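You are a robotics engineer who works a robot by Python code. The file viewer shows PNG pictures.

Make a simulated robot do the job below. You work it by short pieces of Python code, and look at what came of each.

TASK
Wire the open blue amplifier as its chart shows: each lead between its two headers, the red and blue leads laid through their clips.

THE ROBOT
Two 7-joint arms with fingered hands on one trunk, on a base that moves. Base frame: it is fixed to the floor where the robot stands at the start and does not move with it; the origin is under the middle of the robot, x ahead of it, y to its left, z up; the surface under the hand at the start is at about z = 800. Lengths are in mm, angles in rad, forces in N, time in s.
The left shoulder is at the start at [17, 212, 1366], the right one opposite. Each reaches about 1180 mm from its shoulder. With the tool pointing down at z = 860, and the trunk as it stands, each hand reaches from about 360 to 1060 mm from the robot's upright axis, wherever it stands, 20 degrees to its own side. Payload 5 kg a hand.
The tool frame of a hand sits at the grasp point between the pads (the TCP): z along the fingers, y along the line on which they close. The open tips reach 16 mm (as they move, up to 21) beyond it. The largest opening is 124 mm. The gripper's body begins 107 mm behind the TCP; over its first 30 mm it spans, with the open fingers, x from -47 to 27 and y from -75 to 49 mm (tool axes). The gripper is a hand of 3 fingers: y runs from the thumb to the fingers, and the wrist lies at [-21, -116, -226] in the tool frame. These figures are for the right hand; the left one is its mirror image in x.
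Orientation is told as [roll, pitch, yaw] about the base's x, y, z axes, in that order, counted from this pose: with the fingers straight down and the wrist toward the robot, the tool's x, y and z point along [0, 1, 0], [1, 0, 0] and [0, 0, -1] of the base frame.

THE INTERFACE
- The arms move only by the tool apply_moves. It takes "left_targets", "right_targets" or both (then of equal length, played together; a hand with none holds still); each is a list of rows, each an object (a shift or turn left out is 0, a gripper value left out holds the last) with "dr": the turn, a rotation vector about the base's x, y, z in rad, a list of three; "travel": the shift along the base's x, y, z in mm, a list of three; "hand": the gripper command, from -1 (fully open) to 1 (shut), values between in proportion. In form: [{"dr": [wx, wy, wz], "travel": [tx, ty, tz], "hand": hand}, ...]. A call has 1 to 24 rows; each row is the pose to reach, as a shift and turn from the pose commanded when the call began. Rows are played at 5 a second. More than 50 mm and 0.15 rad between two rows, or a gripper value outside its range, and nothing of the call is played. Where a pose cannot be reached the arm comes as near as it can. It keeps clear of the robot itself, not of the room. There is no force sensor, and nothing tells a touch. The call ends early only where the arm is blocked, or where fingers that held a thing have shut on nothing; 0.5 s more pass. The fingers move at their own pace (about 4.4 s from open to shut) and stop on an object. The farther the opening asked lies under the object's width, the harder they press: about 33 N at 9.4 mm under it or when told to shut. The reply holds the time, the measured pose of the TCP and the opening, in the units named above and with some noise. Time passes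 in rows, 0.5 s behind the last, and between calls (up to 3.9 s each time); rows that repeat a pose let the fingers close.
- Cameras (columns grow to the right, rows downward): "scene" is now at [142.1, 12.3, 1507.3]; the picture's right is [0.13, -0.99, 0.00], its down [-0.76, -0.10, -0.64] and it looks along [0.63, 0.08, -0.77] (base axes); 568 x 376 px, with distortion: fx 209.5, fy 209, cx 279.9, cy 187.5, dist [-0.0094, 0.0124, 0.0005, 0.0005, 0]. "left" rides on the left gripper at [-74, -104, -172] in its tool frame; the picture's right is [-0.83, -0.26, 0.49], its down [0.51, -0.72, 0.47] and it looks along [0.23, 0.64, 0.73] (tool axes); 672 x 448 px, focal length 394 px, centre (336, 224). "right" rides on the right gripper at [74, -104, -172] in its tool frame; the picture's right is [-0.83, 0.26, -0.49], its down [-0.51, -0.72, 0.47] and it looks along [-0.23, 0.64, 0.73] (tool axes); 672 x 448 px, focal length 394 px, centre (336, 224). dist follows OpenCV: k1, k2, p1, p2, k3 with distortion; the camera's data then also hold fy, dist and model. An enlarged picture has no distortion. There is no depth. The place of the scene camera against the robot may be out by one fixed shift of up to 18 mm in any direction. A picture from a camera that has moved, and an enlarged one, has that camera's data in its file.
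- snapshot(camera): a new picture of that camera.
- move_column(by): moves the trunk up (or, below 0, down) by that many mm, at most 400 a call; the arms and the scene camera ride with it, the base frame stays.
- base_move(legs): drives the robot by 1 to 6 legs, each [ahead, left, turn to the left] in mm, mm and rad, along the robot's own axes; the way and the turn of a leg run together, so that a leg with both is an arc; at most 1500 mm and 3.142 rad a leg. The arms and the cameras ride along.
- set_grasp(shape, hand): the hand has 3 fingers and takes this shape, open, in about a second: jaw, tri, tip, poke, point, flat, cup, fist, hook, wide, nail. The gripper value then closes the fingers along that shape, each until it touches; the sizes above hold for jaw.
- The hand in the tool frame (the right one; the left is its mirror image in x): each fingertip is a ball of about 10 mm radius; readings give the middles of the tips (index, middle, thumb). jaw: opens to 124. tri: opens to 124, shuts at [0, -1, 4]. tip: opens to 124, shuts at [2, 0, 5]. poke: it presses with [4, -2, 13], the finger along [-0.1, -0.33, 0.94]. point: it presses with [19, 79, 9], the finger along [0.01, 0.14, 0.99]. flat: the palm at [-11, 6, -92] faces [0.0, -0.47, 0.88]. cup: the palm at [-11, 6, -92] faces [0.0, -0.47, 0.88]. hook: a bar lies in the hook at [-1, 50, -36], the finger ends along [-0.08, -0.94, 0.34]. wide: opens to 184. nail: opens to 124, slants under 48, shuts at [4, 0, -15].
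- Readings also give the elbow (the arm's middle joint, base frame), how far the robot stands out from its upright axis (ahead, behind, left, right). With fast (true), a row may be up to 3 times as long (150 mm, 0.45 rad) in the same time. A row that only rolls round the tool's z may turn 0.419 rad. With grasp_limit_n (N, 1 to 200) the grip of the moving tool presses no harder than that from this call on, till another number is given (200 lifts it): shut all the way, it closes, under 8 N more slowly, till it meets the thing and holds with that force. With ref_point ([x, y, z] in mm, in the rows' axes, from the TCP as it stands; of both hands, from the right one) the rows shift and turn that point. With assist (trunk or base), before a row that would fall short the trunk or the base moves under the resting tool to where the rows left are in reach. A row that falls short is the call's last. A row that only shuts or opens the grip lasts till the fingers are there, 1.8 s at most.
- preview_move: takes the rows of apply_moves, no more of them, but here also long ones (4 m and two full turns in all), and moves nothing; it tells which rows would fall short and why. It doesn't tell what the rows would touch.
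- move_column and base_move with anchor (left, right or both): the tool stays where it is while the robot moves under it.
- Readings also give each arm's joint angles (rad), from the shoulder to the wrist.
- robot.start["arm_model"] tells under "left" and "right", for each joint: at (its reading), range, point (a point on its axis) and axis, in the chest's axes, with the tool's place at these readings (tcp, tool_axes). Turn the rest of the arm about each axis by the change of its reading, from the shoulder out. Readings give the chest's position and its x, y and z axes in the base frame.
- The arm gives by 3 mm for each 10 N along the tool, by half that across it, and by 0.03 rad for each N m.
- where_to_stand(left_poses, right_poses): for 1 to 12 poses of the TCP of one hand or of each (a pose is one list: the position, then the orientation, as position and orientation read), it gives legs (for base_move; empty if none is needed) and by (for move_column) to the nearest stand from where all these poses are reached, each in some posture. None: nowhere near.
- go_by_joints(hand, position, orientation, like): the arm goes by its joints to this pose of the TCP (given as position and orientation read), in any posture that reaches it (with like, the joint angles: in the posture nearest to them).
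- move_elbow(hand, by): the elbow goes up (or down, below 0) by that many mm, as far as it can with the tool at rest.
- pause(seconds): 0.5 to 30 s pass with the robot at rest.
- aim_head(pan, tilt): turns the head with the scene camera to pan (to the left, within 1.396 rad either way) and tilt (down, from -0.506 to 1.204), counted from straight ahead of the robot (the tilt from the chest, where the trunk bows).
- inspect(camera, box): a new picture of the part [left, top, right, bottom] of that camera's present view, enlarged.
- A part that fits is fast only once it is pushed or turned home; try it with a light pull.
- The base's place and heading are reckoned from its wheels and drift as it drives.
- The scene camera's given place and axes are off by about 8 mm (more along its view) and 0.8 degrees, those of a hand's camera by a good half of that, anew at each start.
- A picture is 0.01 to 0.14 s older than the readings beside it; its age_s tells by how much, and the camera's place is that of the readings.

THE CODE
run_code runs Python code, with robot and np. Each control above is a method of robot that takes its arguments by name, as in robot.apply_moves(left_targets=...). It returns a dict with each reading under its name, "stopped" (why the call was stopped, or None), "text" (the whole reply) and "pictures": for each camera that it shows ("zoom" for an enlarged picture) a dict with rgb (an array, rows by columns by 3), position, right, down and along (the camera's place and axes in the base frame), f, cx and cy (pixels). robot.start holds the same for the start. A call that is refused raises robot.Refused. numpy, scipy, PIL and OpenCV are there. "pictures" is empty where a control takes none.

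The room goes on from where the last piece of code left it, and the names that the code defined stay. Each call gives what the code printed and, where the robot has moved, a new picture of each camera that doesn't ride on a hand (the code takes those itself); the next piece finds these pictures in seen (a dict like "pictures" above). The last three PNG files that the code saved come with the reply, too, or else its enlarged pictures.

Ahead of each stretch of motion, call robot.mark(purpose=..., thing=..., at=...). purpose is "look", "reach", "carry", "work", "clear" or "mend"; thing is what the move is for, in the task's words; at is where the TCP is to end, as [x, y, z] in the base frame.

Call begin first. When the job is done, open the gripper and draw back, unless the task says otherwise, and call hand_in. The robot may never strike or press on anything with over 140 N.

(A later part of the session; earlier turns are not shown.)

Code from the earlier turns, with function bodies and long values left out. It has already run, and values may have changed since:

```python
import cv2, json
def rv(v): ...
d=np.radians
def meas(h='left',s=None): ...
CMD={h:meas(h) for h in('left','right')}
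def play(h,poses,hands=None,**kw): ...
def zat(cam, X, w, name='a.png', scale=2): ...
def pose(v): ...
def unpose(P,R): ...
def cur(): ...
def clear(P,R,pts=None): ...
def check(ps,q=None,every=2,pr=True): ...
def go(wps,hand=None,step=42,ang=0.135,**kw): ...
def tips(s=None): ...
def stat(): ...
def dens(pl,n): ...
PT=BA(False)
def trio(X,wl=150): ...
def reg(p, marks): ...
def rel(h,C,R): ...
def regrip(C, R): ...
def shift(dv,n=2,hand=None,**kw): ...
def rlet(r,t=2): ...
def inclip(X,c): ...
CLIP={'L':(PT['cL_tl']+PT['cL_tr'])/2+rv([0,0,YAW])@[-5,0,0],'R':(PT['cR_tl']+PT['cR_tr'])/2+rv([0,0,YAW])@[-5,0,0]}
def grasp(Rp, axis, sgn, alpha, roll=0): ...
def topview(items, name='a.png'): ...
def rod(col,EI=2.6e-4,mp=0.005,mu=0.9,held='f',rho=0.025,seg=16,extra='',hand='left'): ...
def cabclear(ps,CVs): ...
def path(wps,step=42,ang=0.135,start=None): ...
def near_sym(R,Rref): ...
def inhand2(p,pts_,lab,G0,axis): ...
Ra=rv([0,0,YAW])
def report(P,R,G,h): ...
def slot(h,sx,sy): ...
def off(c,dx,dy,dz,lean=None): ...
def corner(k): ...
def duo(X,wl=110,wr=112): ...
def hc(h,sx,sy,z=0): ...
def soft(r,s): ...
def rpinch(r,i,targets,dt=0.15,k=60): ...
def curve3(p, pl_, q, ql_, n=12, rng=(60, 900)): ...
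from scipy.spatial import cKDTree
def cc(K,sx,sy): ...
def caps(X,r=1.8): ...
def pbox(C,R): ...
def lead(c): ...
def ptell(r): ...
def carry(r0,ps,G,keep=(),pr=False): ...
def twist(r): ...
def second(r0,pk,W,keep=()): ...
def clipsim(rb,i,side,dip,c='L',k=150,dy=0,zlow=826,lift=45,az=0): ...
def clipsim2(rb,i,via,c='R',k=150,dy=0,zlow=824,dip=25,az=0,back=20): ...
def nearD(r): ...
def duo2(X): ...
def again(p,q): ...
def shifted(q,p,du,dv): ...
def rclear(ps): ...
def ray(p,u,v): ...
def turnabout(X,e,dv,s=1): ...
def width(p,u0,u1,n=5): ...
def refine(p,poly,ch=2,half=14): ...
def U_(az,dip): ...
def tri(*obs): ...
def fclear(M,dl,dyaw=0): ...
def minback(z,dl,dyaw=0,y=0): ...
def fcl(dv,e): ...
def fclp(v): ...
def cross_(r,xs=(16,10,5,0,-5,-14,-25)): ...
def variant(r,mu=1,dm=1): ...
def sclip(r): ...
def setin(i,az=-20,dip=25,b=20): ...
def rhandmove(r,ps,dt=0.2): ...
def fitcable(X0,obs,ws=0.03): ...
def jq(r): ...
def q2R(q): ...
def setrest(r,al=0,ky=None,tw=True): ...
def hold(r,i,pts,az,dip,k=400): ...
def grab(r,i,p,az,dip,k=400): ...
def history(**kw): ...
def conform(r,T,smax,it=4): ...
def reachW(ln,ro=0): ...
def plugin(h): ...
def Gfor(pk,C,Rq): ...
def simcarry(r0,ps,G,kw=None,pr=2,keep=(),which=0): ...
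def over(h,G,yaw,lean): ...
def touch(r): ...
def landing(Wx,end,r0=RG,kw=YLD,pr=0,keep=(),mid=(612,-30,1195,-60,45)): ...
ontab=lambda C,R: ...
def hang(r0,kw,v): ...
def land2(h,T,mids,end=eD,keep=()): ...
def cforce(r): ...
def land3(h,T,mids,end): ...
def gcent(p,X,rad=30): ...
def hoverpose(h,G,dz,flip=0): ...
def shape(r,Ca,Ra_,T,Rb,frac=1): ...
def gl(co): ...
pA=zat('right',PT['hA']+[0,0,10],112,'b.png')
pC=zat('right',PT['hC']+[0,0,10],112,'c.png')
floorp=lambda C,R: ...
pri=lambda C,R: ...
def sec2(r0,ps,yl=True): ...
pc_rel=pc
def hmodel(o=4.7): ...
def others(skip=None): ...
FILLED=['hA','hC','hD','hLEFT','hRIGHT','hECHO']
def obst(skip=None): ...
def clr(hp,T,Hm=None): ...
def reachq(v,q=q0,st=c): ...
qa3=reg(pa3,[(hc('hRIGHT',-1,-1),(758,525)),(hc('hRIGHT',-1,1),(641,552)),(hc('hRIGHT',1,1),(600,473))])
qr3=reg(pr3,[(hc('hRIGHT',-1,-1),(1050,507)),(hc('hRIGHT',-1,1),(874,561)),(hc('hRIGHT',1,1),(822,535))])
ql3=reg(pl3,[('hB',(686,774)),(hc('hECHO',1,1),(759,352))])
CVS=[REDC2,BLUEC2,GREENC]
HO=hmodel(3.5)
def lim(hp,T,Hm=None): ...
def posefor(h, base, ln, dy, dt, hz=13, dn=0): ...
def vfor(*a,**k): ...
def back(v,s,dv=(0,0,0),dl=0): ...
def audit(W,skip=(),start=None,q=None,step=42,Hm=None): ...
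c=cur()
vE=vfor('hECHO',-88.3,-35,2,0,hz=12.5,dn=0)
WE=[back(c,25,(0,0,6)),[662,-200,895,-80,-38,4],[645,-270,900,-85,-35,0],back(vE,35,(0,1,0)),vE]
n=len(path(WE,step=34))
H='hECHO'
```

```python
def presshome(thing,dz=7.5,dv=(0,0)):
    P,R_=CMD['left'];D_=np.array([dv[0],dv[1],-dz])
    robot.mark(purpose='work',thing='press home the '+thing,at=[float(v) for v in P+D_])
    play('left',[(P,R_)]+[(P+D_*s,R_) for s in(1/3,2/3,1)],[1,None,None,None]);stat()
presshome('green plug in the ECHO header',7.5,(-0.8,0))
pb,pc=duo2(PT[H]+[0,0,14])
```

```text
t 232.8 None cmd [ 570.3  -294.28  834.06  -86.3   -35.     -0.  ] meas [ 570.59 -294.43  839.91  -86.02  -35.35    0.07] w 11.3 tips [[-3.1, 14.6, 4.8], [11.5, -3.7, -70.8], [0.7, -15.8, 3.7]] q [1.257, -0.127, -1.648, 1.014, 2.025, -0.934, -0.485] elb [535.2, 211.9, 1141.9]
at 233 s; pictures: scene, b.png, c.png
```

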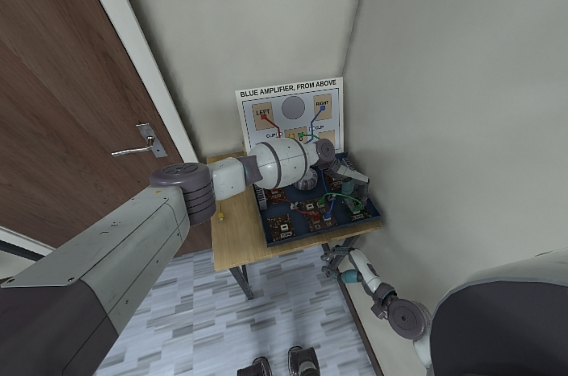

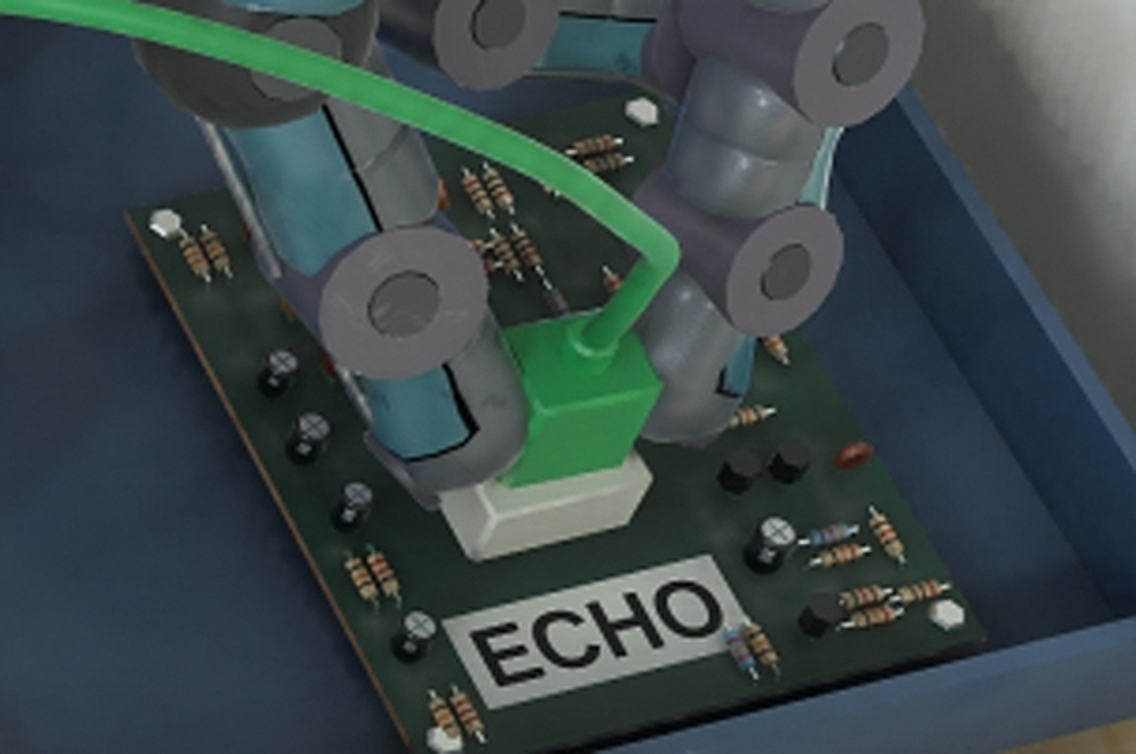

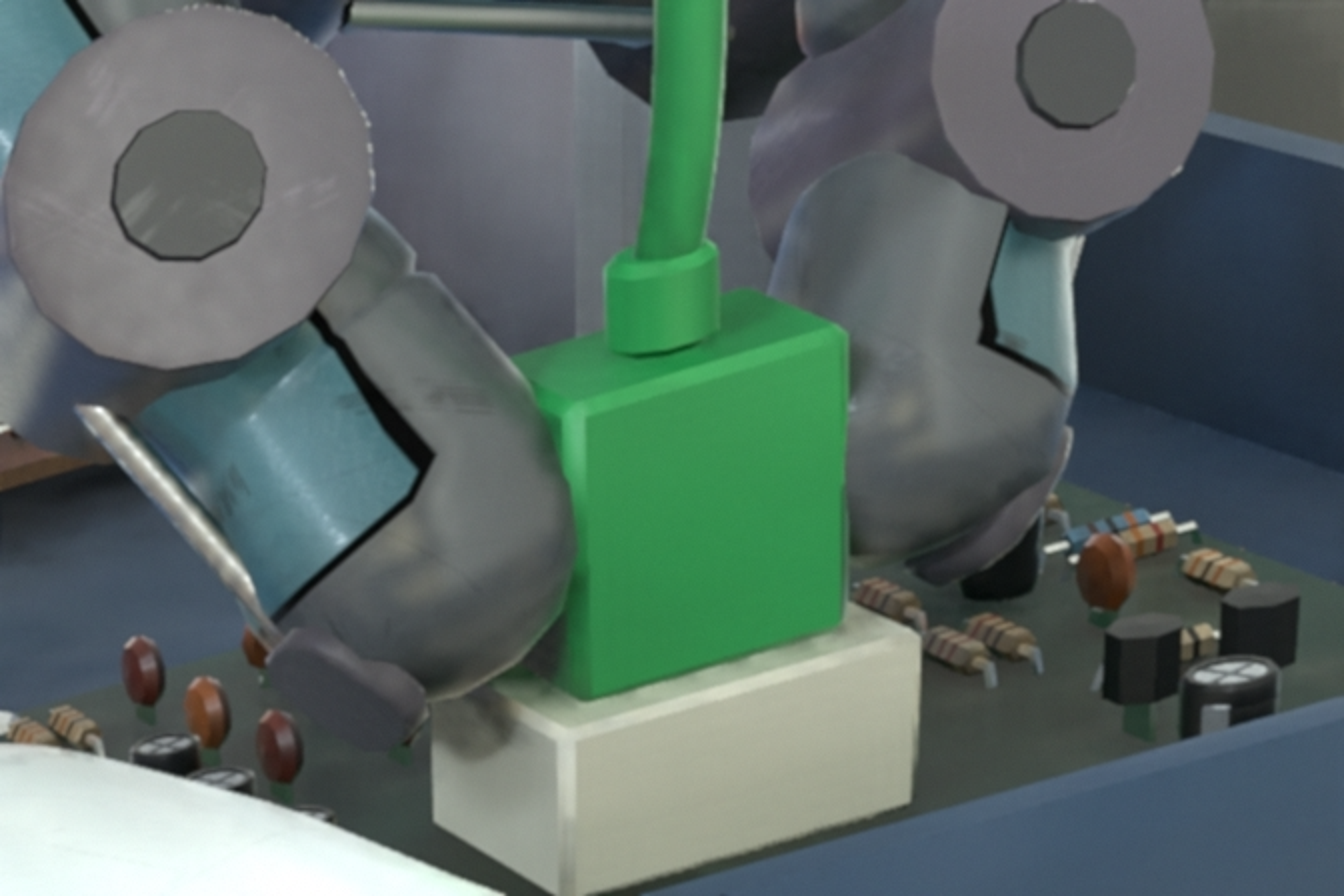

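```python
shift([-0.4,0,-3.2],n=1)
pcE1=zat('right',PT[H]+[0,0,14],112,'a.png')
```

```text
t 233.2 None cmd [ 569.9  -294.28  830.86  -86.3   -35.     -0.  ] meas [ 571.48 -294.93  840.02  -86.13  -35.58    0.07] w 11.4 tips [[-3.1, 14.6, 4.8], [12.0, -2.6, -69.9], [-0.4, -15.7, 3.0]] q [1.255, -0.131, -1.646, 1.007, 2.025, -0.937, -0.489] elb [532.9, 213.4, 1138.2]
at 233 s; pictures: scene, a.png
```

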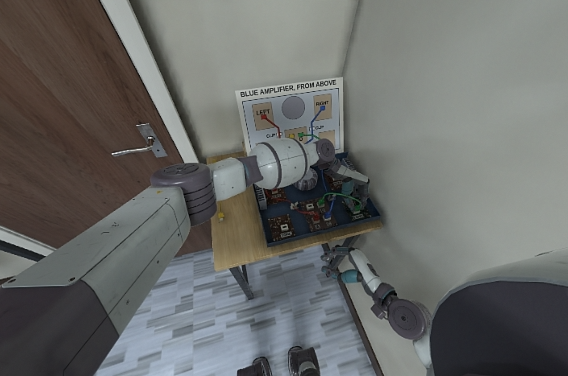

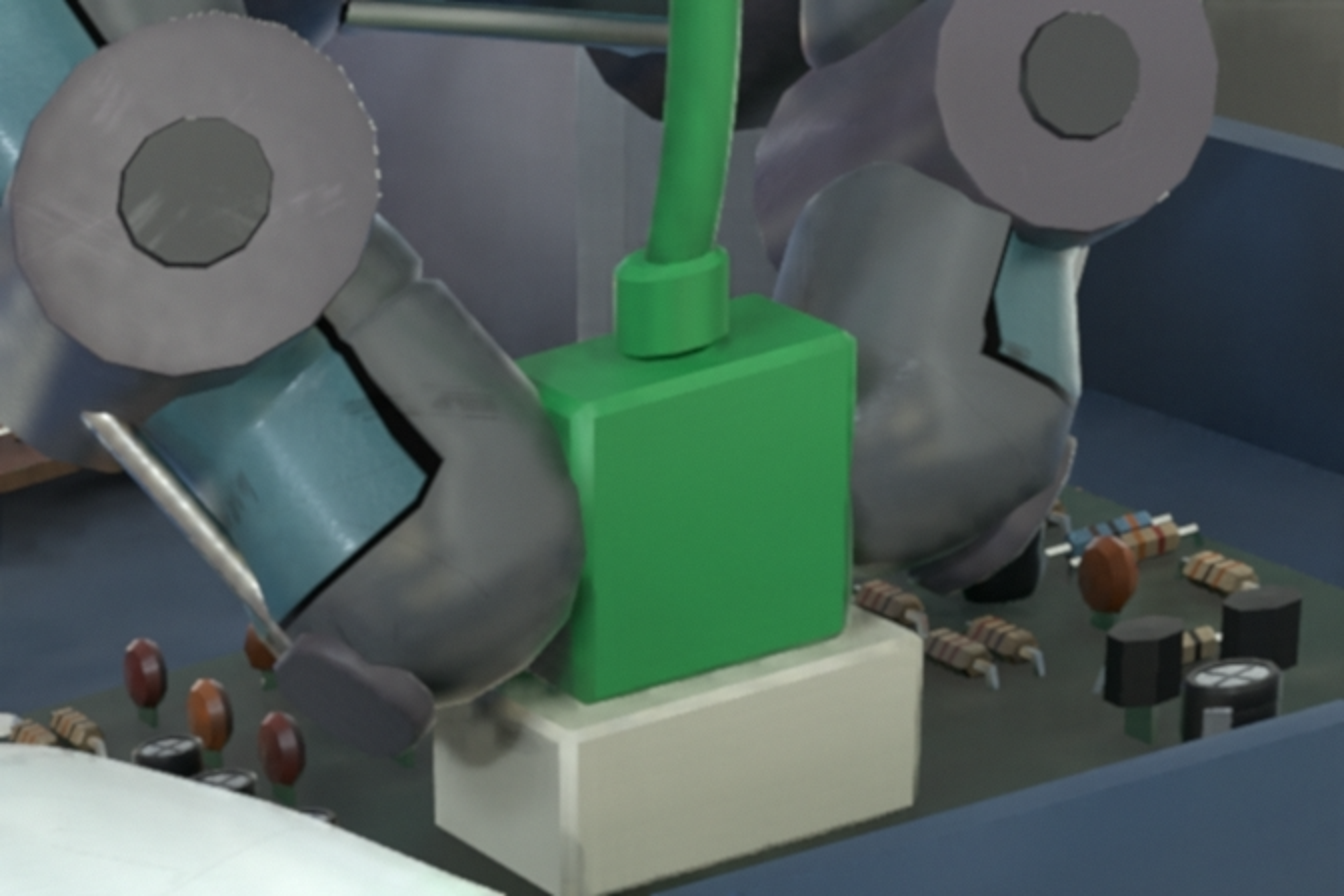

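```python
def lightpull(thing,extra=0.4):
    P,R_=CMD['left'];Pm=np.array(unpose(*meas('left'))[:3]);c_=cur();dv=np.r_[np.clip((Pm-c_[:3])[:2]*.5,-1,1),Pm[2]+extra-c_[2]]
    robot.mark(purpose='work',thing='light pull on the '+thing,at=[float(v) for v in P+dv]);shift(dv,n=2)
lightpull('green plug in the ECHO header',0.6)
pcE2=zat('right',PT[H]+[0,0,14],112,'a.png')
def relmove(p,q,boxH,boxP):
    g=lambda p:cv2.resize(cv2.cvtColor(np.asarray(p['rgb']).astype(np.uint8),cv2.COLOR_RGB2GRAY),None,fx=2,fy=2,interpolation=cv2.INTER_CUBIC).astype(np.float32)
    A,B=[cv2.resize(np.asarray(x['rgb']).astype(np.uint8),None,fx=2,fy=2,interpolation=cv2.INTER_CUBIC) for x in(p,q)];o=[]
    for l,t,r,b in [boxH]+list(boxP):
        m_=cv2.matchTemplate(B[t-30:b+30,l-30:r+30],A[t:b,l:r],cv2.TM_CCOEFF_NORMED);j,i=np.unravel_index(m_.argmax(),m_.shape);o.append(np.array([i-30,j-30]))
    print('header moved',o[0],'plug against it',[x-o[0] for x in o[1:]])
BH=(540,715,900,800);BP=[(600,235,740,365)]
relmove(pcE1,pcE2,BH,BP)
```

```text
t 234.6 None cmd [ 570.69 -294.6   840.62  -86.3   -35.     -0.  ] meas [ 570.59 -295.12  841.9   -86.01  -35.24    0.28] w 11.3 tips [[-3.1, 14.6, 4.8], [12.0, -2.6, -69.9], [-0.1, -15.5, 3.0]] q [1.26, -0.124, -1.646, 1.026, 2.014, -0.934, -0.473] elb [538.1, 216.3, 1141.4]
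header moved [-6 11] plug against it [array([-9, -1])]
at 235 s; pictures: scene, a.png
```

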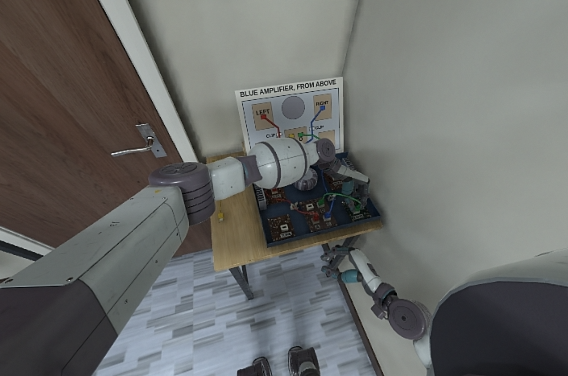

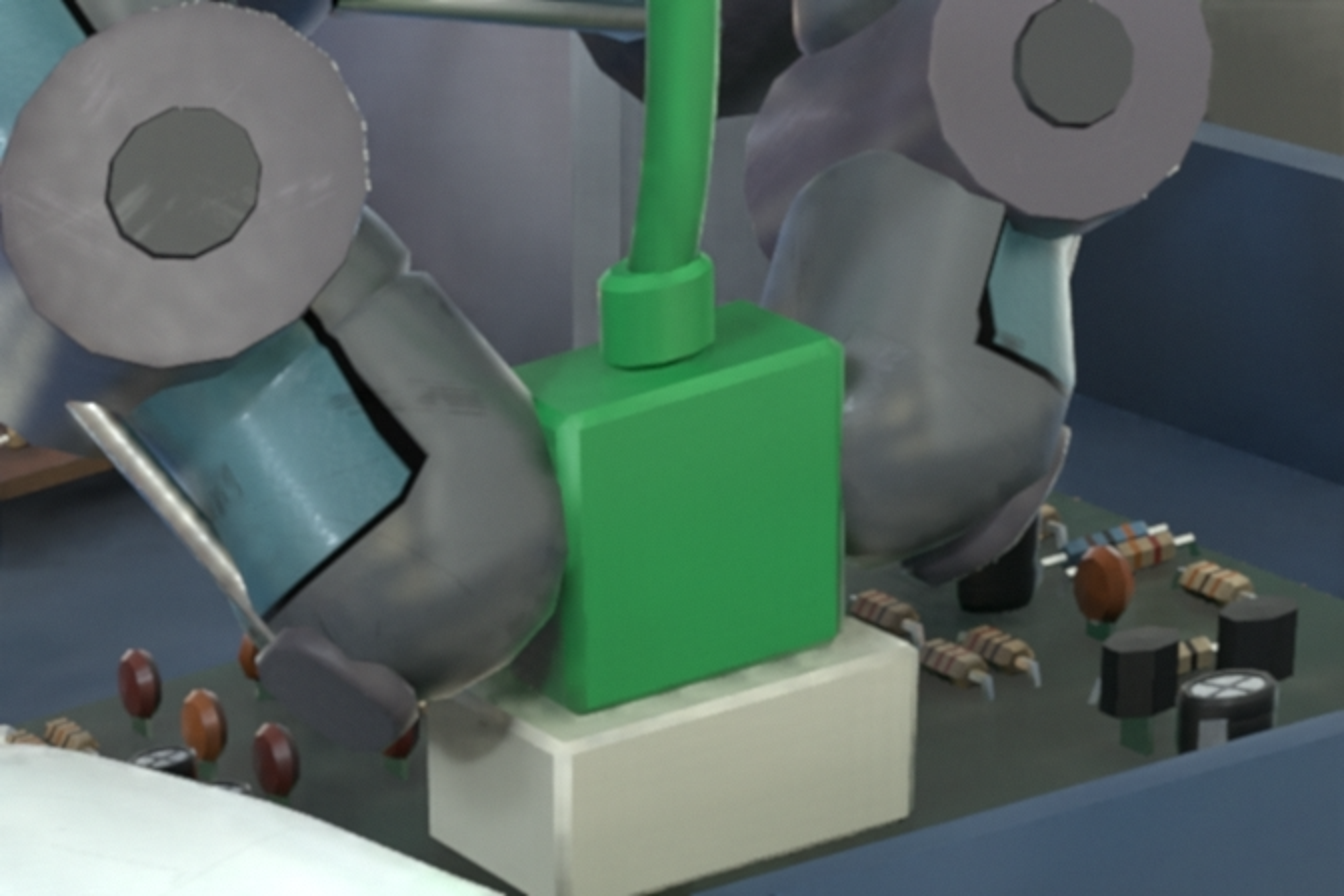

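```python
def letgo(thing,hand=0.6,dv=(0,0,-2.5)):
    P,R_=CMD['left'];p1=(P+np.array(dv),R_)
    robot.mark(purpose='clear',thing='let go of the '+thing,at=[float(v) for v in p1[0]]);play('left',[p1,p1],[None,hand]);stat()
letgo('green plug in the ECHO header')
pcE3=zat('right',PT[H]+[0,0,14],112,'a.png')
relmove(pcE2,pcE3,BH,BP)
```

```text
t 236.2 None cmd [ 570.69 -294.6   838.12  -86.3   -35.     -0.  ] meas [ 569.79 -294.12  840.71  -86.09  -35.35    0.14] w 25.4 tips [[-2.0, 22.0, 4.5], [11.7, -5.1, -60.9], [0.1, -24.2, 3.5]] q [1.257, -0.126, -1.644, 1.019, 2.014, -0.935, -0.478] elb [538.4, 217.5, 1142.6]
header moved [ 1 -7] plug against it [array([ 3, -1])]
at 236 s; pictures: scene, a.png
```

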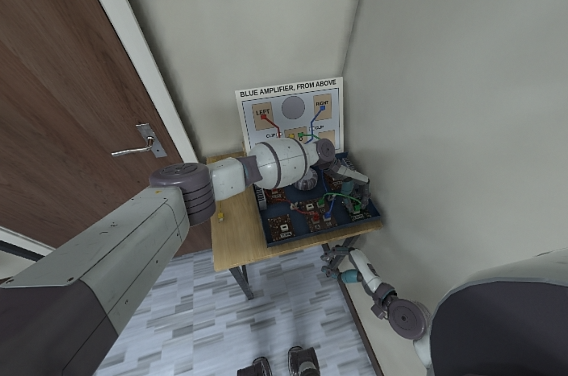

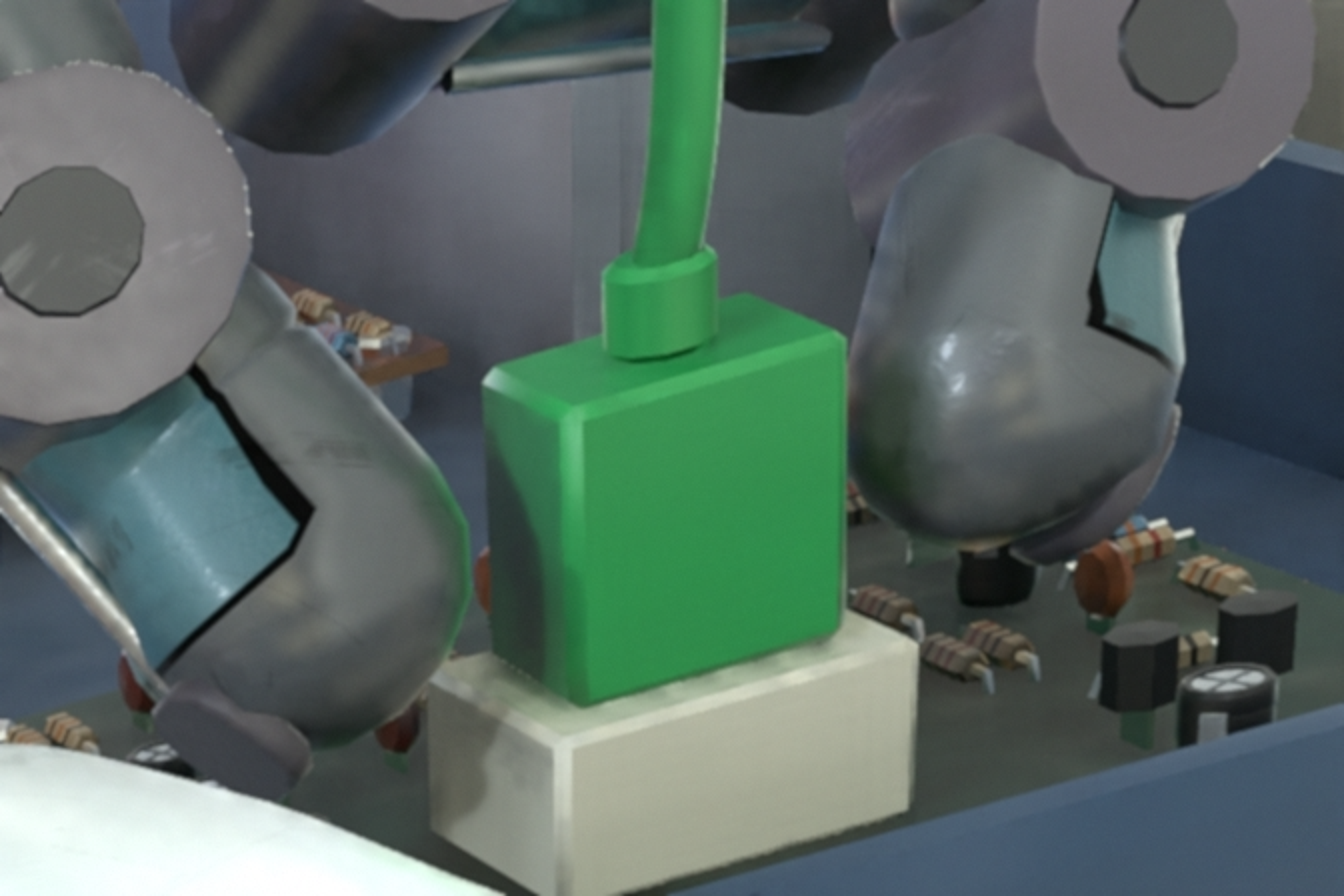

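```python
pA2=zat('right',PT['hA']+[0,0,10],112,'a.png');pC2=zat('right',PT['hC']+[0,0,10],112,'b.png')
relmove(pA,pA2,(540,640,930,830),[(490,300,660,400),(700,520,850,590)])
relmove(pC,pC2,(505,640,920,835),[(560,240,700,350),(570,560,720,630)])
pD2=zat('right',PT['hD']+[0,0,14],112,'c.png');relmove(pc_rel,pD2,(545,680,690,830),[(590,270,720,420)])
c=cur()
T=obst('hRIGHT')
for hz in(13,15):
  for ln in(20,25,30,35,40,45):
    print(hz,ln,[(dy,dt,clr(posefor('hRIGHT',-88.3,ln,dy,dt,hz),T)[0],clear(*posefor('hRIGHT',-88.3,ln,dy,dt,hz))[0][0]) for dy,dt in((0,0),(0,4),(4,4),(-4,4),(4,0))])
```

```text
header moved [0 1] plug against it [array([ 3, -1]), array([2, 0])]
header moved [0 1] plug against it [array([2, 0]), array([1, 0])]
header moved [-1 -3] plug against it [array([0, 0])]
13 20 [(0, 0, 0.0, 4), (0, 4, -0.3, 8), (4, 4, 0.1, 7), (-4, 4, -0.8, 8), (4, 0, 0.4, 3)]
13 25 [(0, 0, 3.3, 2), (0, 4, 3.0, 6), (4, 4, -2.2, 5), (-4, 4, 2.7, 7), (4, 0, 2.7, 2)]
13 30 [(0, 0, -6.6, 1), (0, 4, -7.7, 4), (4, 4, -13.1, 3), (-4, 4, -1.6, 6), (4, 0, -11.6, 0)]
13 35 [(0, 0, -12.4, -1), (0, 4, -8.0, 3), (4, 4, -9.1, 1), (-4, 4, -5.6, 4), (4, 0, -15.5, -2)]
13 40 [(0, 0, -3.1, -2), (0, 4, 2.9, 1), (4, 4, 0.4, -1), (-4, 4, 1.2, 3), (4, 0, -2.9, -4)]
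13 45 [(0, 0, 1.4, -3), (0, 4, -1.6, -1), (4, 4, 3.0, -3), (-4, 4, 0.8, 2), (4, 0, -2.1, -6)]
15 20 [(0, 0, 1.1, 6), (0, 4, 0.6, 9), (4, 4, 1.1, 9), (-4, 4, 0.0, 10), (4, 0, 1.5, 5)]
15 25 [(0, 0, 4.3, 4), (0, 4, 4.0, 8), (4, 4, -0.4, 7), (-4, 4, 3.5, 9), (4, 0, 4.6, 3)]
15 30 [(0, 0, -4.8, 2), (0, 4, -6.3, 6), (4, 4, -11.8, 5), (-4, 4, -0.2, 7), (4, 0, -9.7, 2)]
15 35 [(0, 0, -11.8, 1), (0, 4, -8.0, 4), (4, 4, -9.8, 3), (-4, 4, -5.1, 6), (4, 0, -15.6, 0)]
15 40 [(0, 0, -4.0, -1), (0, 4, 1.9, 2), (4, 4, 1.6, 1), (-4, 4, 0.6, 4), (4, 0, -4.2, -3)]
15 45 [(0, 0, 1.9, -3), (0, 4, 0.1, 0), (4, 4, 3.1, -1), (-4, 4, 2.3, 2), (4, 0, -1.8, -5)]
at 236 s; pictures: a.png, b.png, c.png
```

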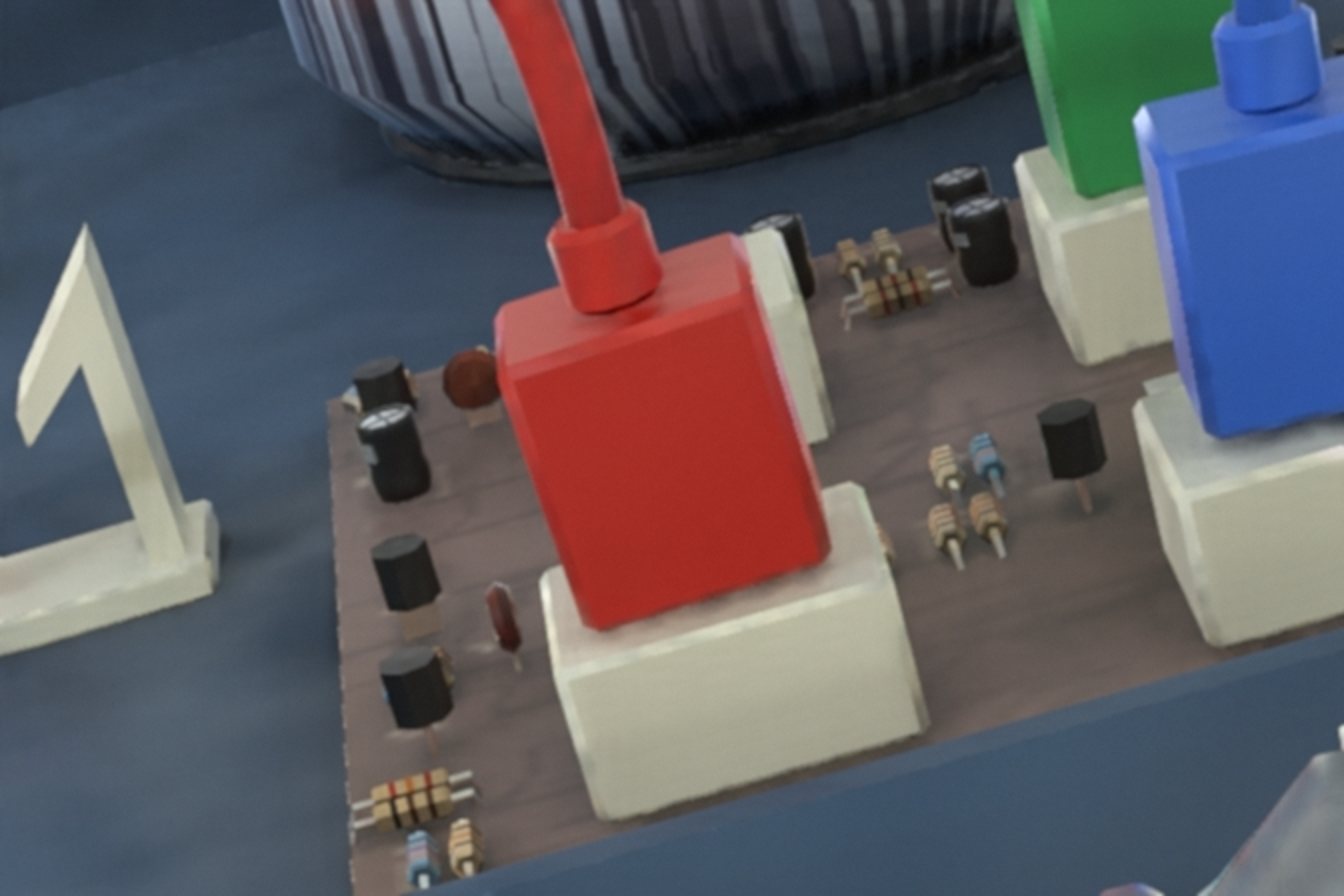

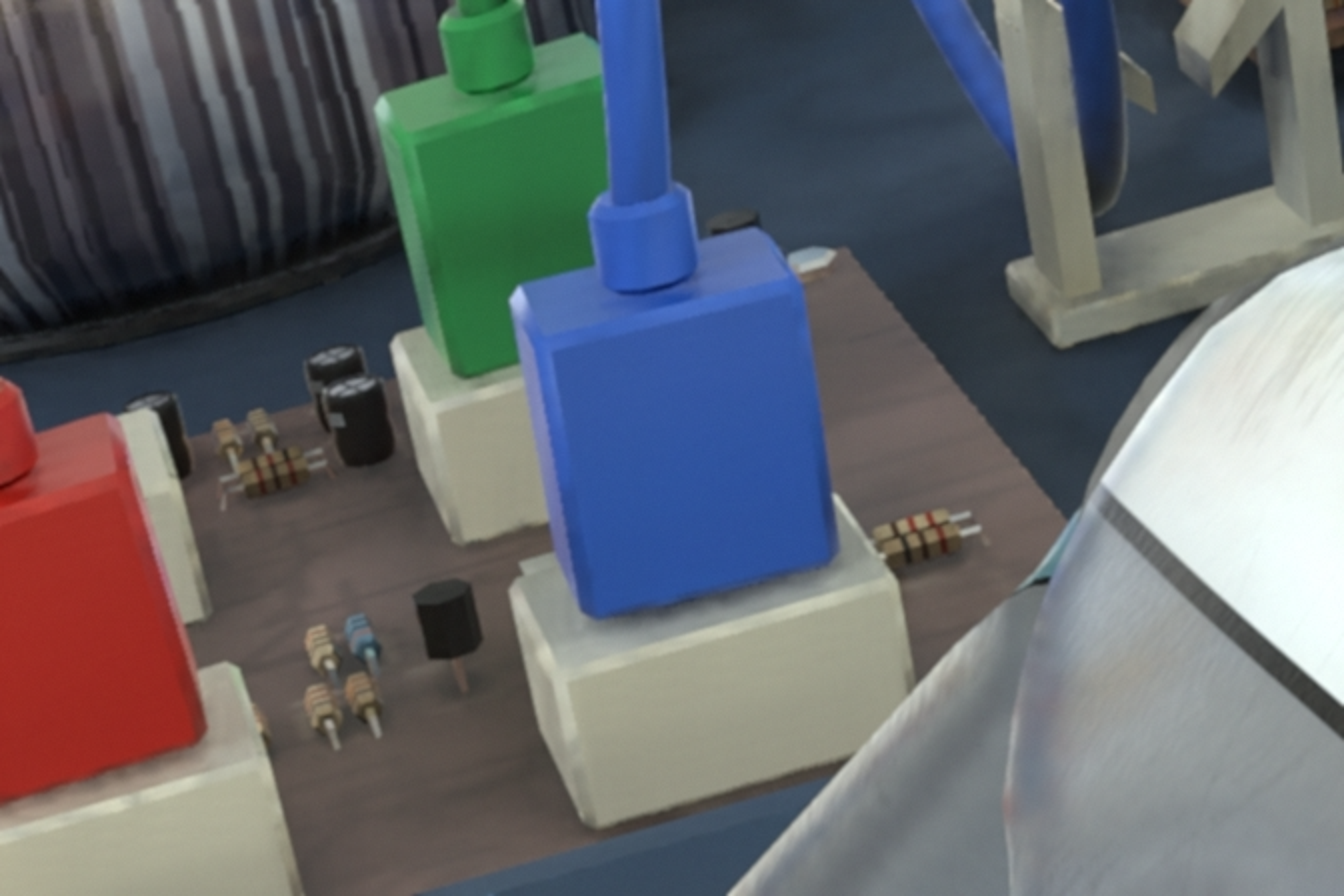

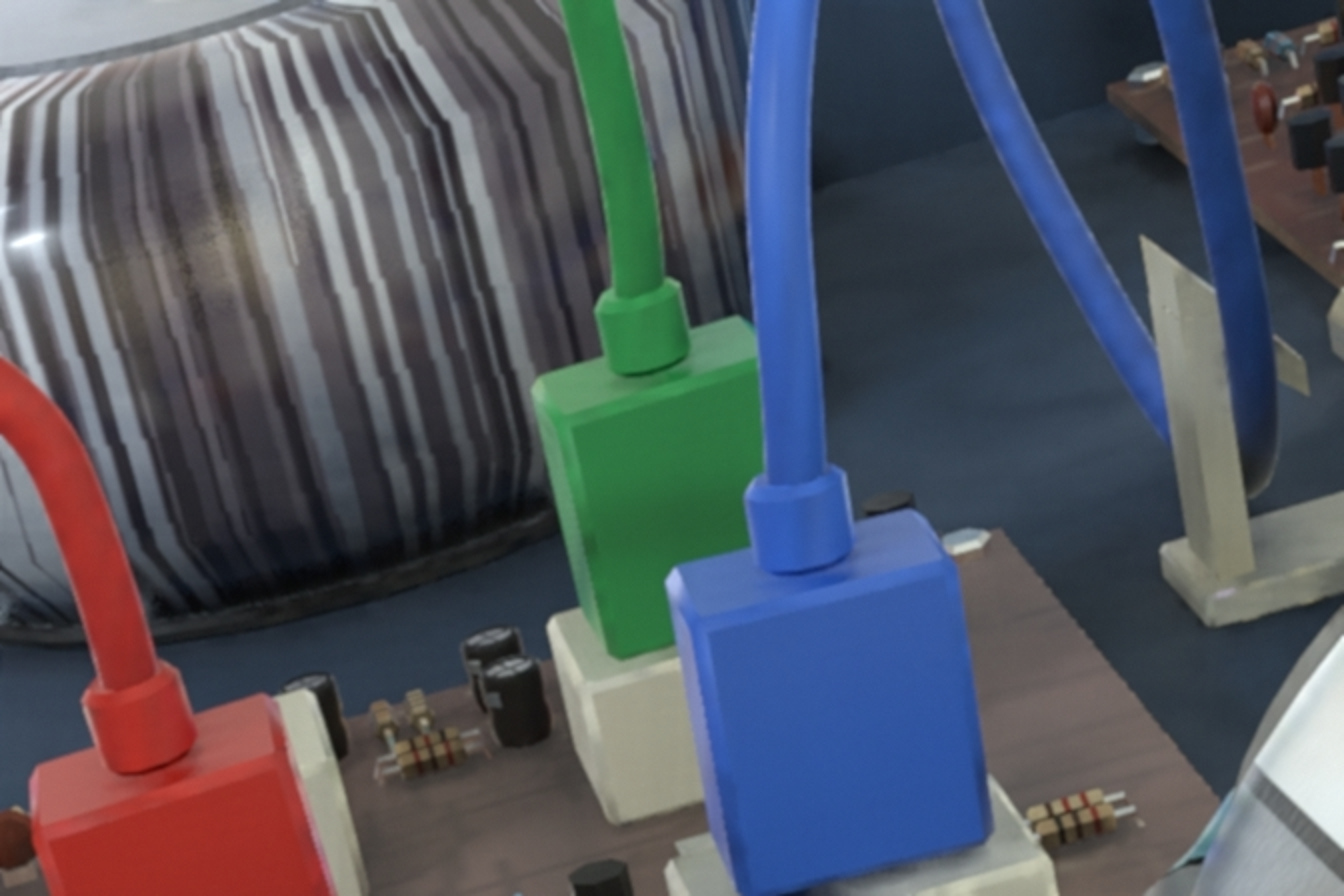

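```python
vR=vfor('hRIGHT',-88.3,24,-1,4,hz=14);print(vR)
WR=[back(c,30,(0,1,0)),[635,-288,890,-88,-18,0],[695,-282,885,-88,12,-3],back(vR,22,(-6,1,0),-2),vR]
qR=audit(WR,step=38)
fine=path(WR,step=7,ang=.04)
for p in fine[-9:]: print(clr(p,T),lim(p,T))
```

```text
[ 740.76 -284.66  843.52  -87.52   23.94   -4.38]
red 79.8 at 35 / 36 [108, 110, 112, 114, 116, 118, 121, 123, 126, 128, 130, 132, 134, 136, 138, 140, 141, 142, 144, 145, 146, 148, 149, 150, 147, 142, 136, 129, 121, 113, 105, 99, 93, 88, 84, 80]
blue 2.8 at 35 / 36 [20, 22, 24, 26, 27, 29, 31, 32, 35, 37, 39, 40, 42, 43, 44, 45, 47, 48, 50, 51, 53, 55, 57, 58, 54, 49, 44, 38, 32, 26, 21, 17, 13, 10, 8, 3]
green 8.5 at 35 / 36 [13, 12, 13, 16, 20, 24, 29, 34, 39, 44, 48, 53, 58, 62, 67, 69, 71, 72, 73, 74, 74, 75, 76, 77, 77, 74, 69, 62, 54, 46, 39, 32, 26, 20, 14, 8]
parts 2.9 at 34 / 36 [3, 3, 6, 11, 16, 22, 28, 35, 41, 42, 42, 41, 40, 40, 39, 38, 38, 38, 37, 38, 38, 38, 40, 41, 43, 45, 44, 39, 33, 27, 20, 14, 9, 5, 3, 4]
boxes 7.0 at 35 / 36 [22, 28, 34, 39, 38, 37, 37, 39, 41, 43, 45, 44, 41, 37, 34, 32, 30, 28, 27, 26, 26, 26, 26, 26, 26, 25, 25, 24, 22, 21, 18, 15, 13, 11, 10, 7]
right hand 153 rows 10
2 [ 627 -289  889  -88  -22    0] [ 1.4  -0.1  -1.68  1.12  1.9  -0.87 -0.44] [ 564  229 1198] err 0.0 [(44, 'sinkR', 0), (57, 'roomR', 4)]
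5 [ 669 -284  888  -88   -1   -1] [ 1.52 -0.06 -1.83  1.29  1.57 -0.62 -0.23] [ 583  247 1250] err 0.0 [(26, 'sinkR', 0), (63, 'roomR', 2)]
8 [ 719 -282  870  -88   20   -4] [ 1.54 -0.06 -1.93  1.36  0.91 -0.49  0.18] [ 584  251 1253] err 0.0 [(18, 'sinkR', 1), (47, 'trafo', 6)]
9 [ 741 -285  844  -88   24   -4] [ 1.49 -0.07 -1.94  1.28  0.82 -0.46  0.18] [ 577  242 1230] err 0.0 [(7, 'sinkR', 2), (22, 'floor', 5)]
[38.0, 51.1] ([0, -22, 4, 10], [746, -281, 870])
[32.0, 53.8] ([0, -22, 4, 10], [744, -282, 866])
[26.4, 56.1] ([0, -22, 4, 10], [744, -282, 865])
[21.3, 57.9] ([0, -22, 4, 10], [743, -282, 863])
[16.7, 59.5] ([0, -22, 4, 10], [741, -282, 857])
[12.7, 61.0] ([0, -22, 4, 10], [740, -281, 854])
[9.5, 62.0] ([0, -22, 4, 10], [739, -281, 852])
[8.2, 62.6] ([0, -22, 4, 10], [739, -281, 852])
[2.8, 63.1] ([14, -6, -38, 10], [750, -277, 882])
at 236 s; pictures: none, as the robot has not moved
```

```python
WR[-1]=vR+[0,0.8,-1,0,0,0];WR.insert(-1,back(WR[-1],10))
robot.mark(purpose='reach',thing='blue plug in the RIGHT header, not yet fully home',at=[float(v) for v in pose(WR[-1])[0]])
def goslow(W,hand=None,step=38,last=12):
    # flowing path whose last stretch is taken in shorter steps
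    ps=path(W[:-1],step=step)+path([W[-1]],step=last,start=W[-2]);hs=hand(len(ps)) if hand else [None]*len(ps)
    for i in range(0,len(ps),24):
        r=play('left',ps[i:i+24],hs[i:i+24])
        if r['stopped']: break
    stat()
goslow(WR)
H='hRIGHT'
pa,pb,pc=trio(PT[H]+[0,0,14],260)
print((tips()-PT[H]-[0,0,10])@Ra)
```

```text
t 238.8 None cmd [ 740.76 -283.86  842.52  -87.52   23.94   -4.38] meas [ 740.4  -284.6   844.79  -87.47   23.72   -4.32] w 26.4 tips [[-2.0, 22.0, 4.5], [12.8, -3.1, -57.0], [0.1, -24.2, 3.5]] q [1.292, -0.03, -1.656, 1.283, 0.803, -0.616, -0.113] elb [549.6, 261.8, 1152.8]
[[ -1.63 -21.89   6.38]
 [-12.4    7.62  66.75]
 [  0.64  24.29   4.95]]
at 239 s; pictures: scene, a.png, b.png, c.png
```

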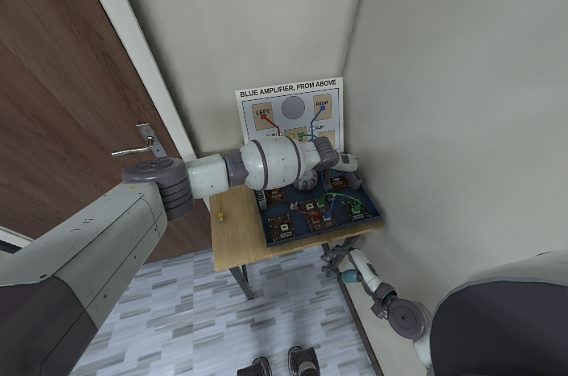

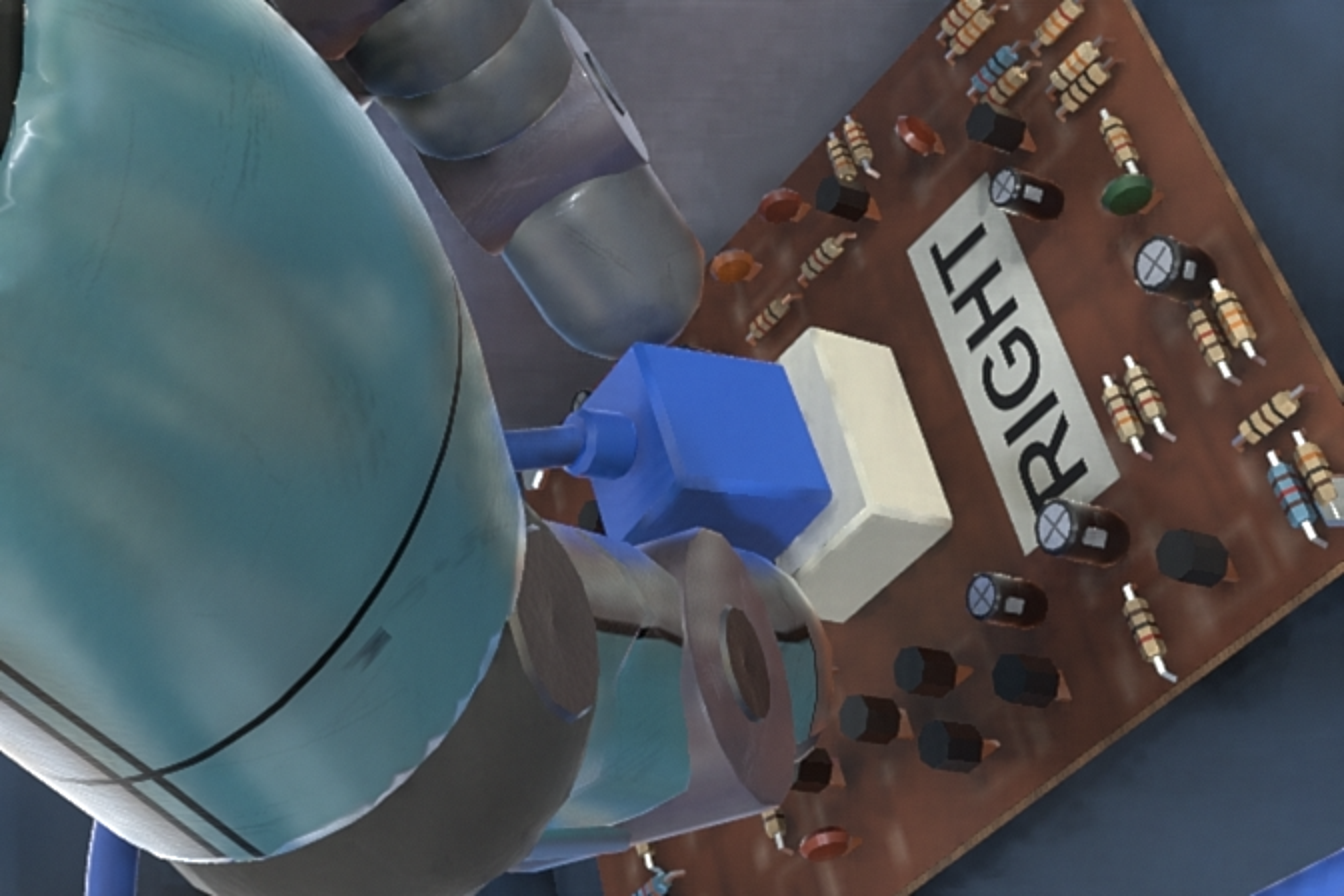

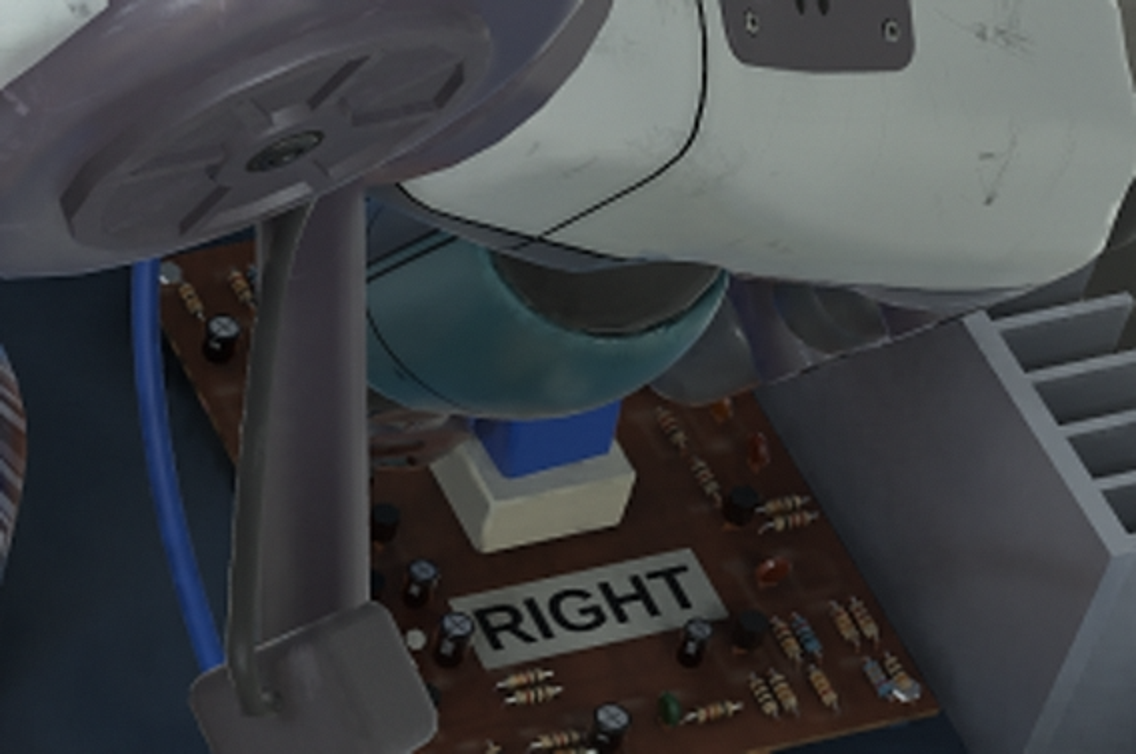

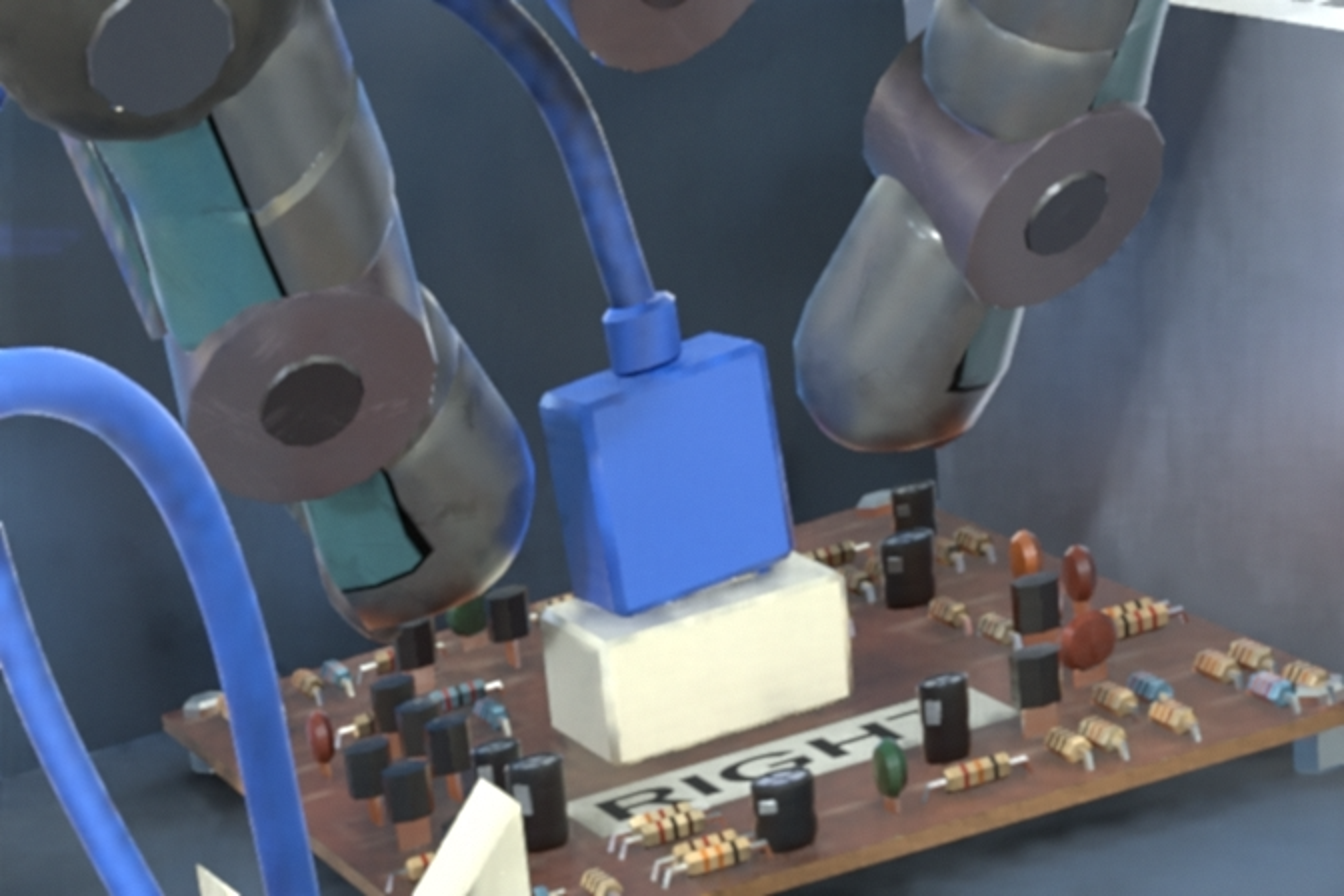

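```python
pc0=pc
presshome('blue plug in the RIGHT header',10,(0.8,-0.6))
pa=zat('left',PT[H]+[0,0,8],200,'a.png');pc1=zat('right',PT[H]+[0,0,14],112,'c.png')
BH=(560,650,860,775);BP=[(595,280,700,390),(700,325,775,370)]
relmove(pc0,pc1,BH,BP)
```

```text
t 240.9 None cmd [ 741.56 -284.46  832.52  -87.52   23.94   -4.38] meas [ 739.62 -285.03  841.69  -87.28   23.88   -4.76] w 13.7 tips [[-2.6, 15.1, 5.0], [12.9, -3.4, -69.3], [1.8, -15.0, 3.6]] q [1.241, -0.03, -1.595, 1.274, 0.782, -0.642, -0.171] elb [541.5, 263.0, 1132.8]
header moved [2 0] plug against it [array([27,  4]), array([16, 10])]
at 241 s; pictures: scene, a.png, c.png
```

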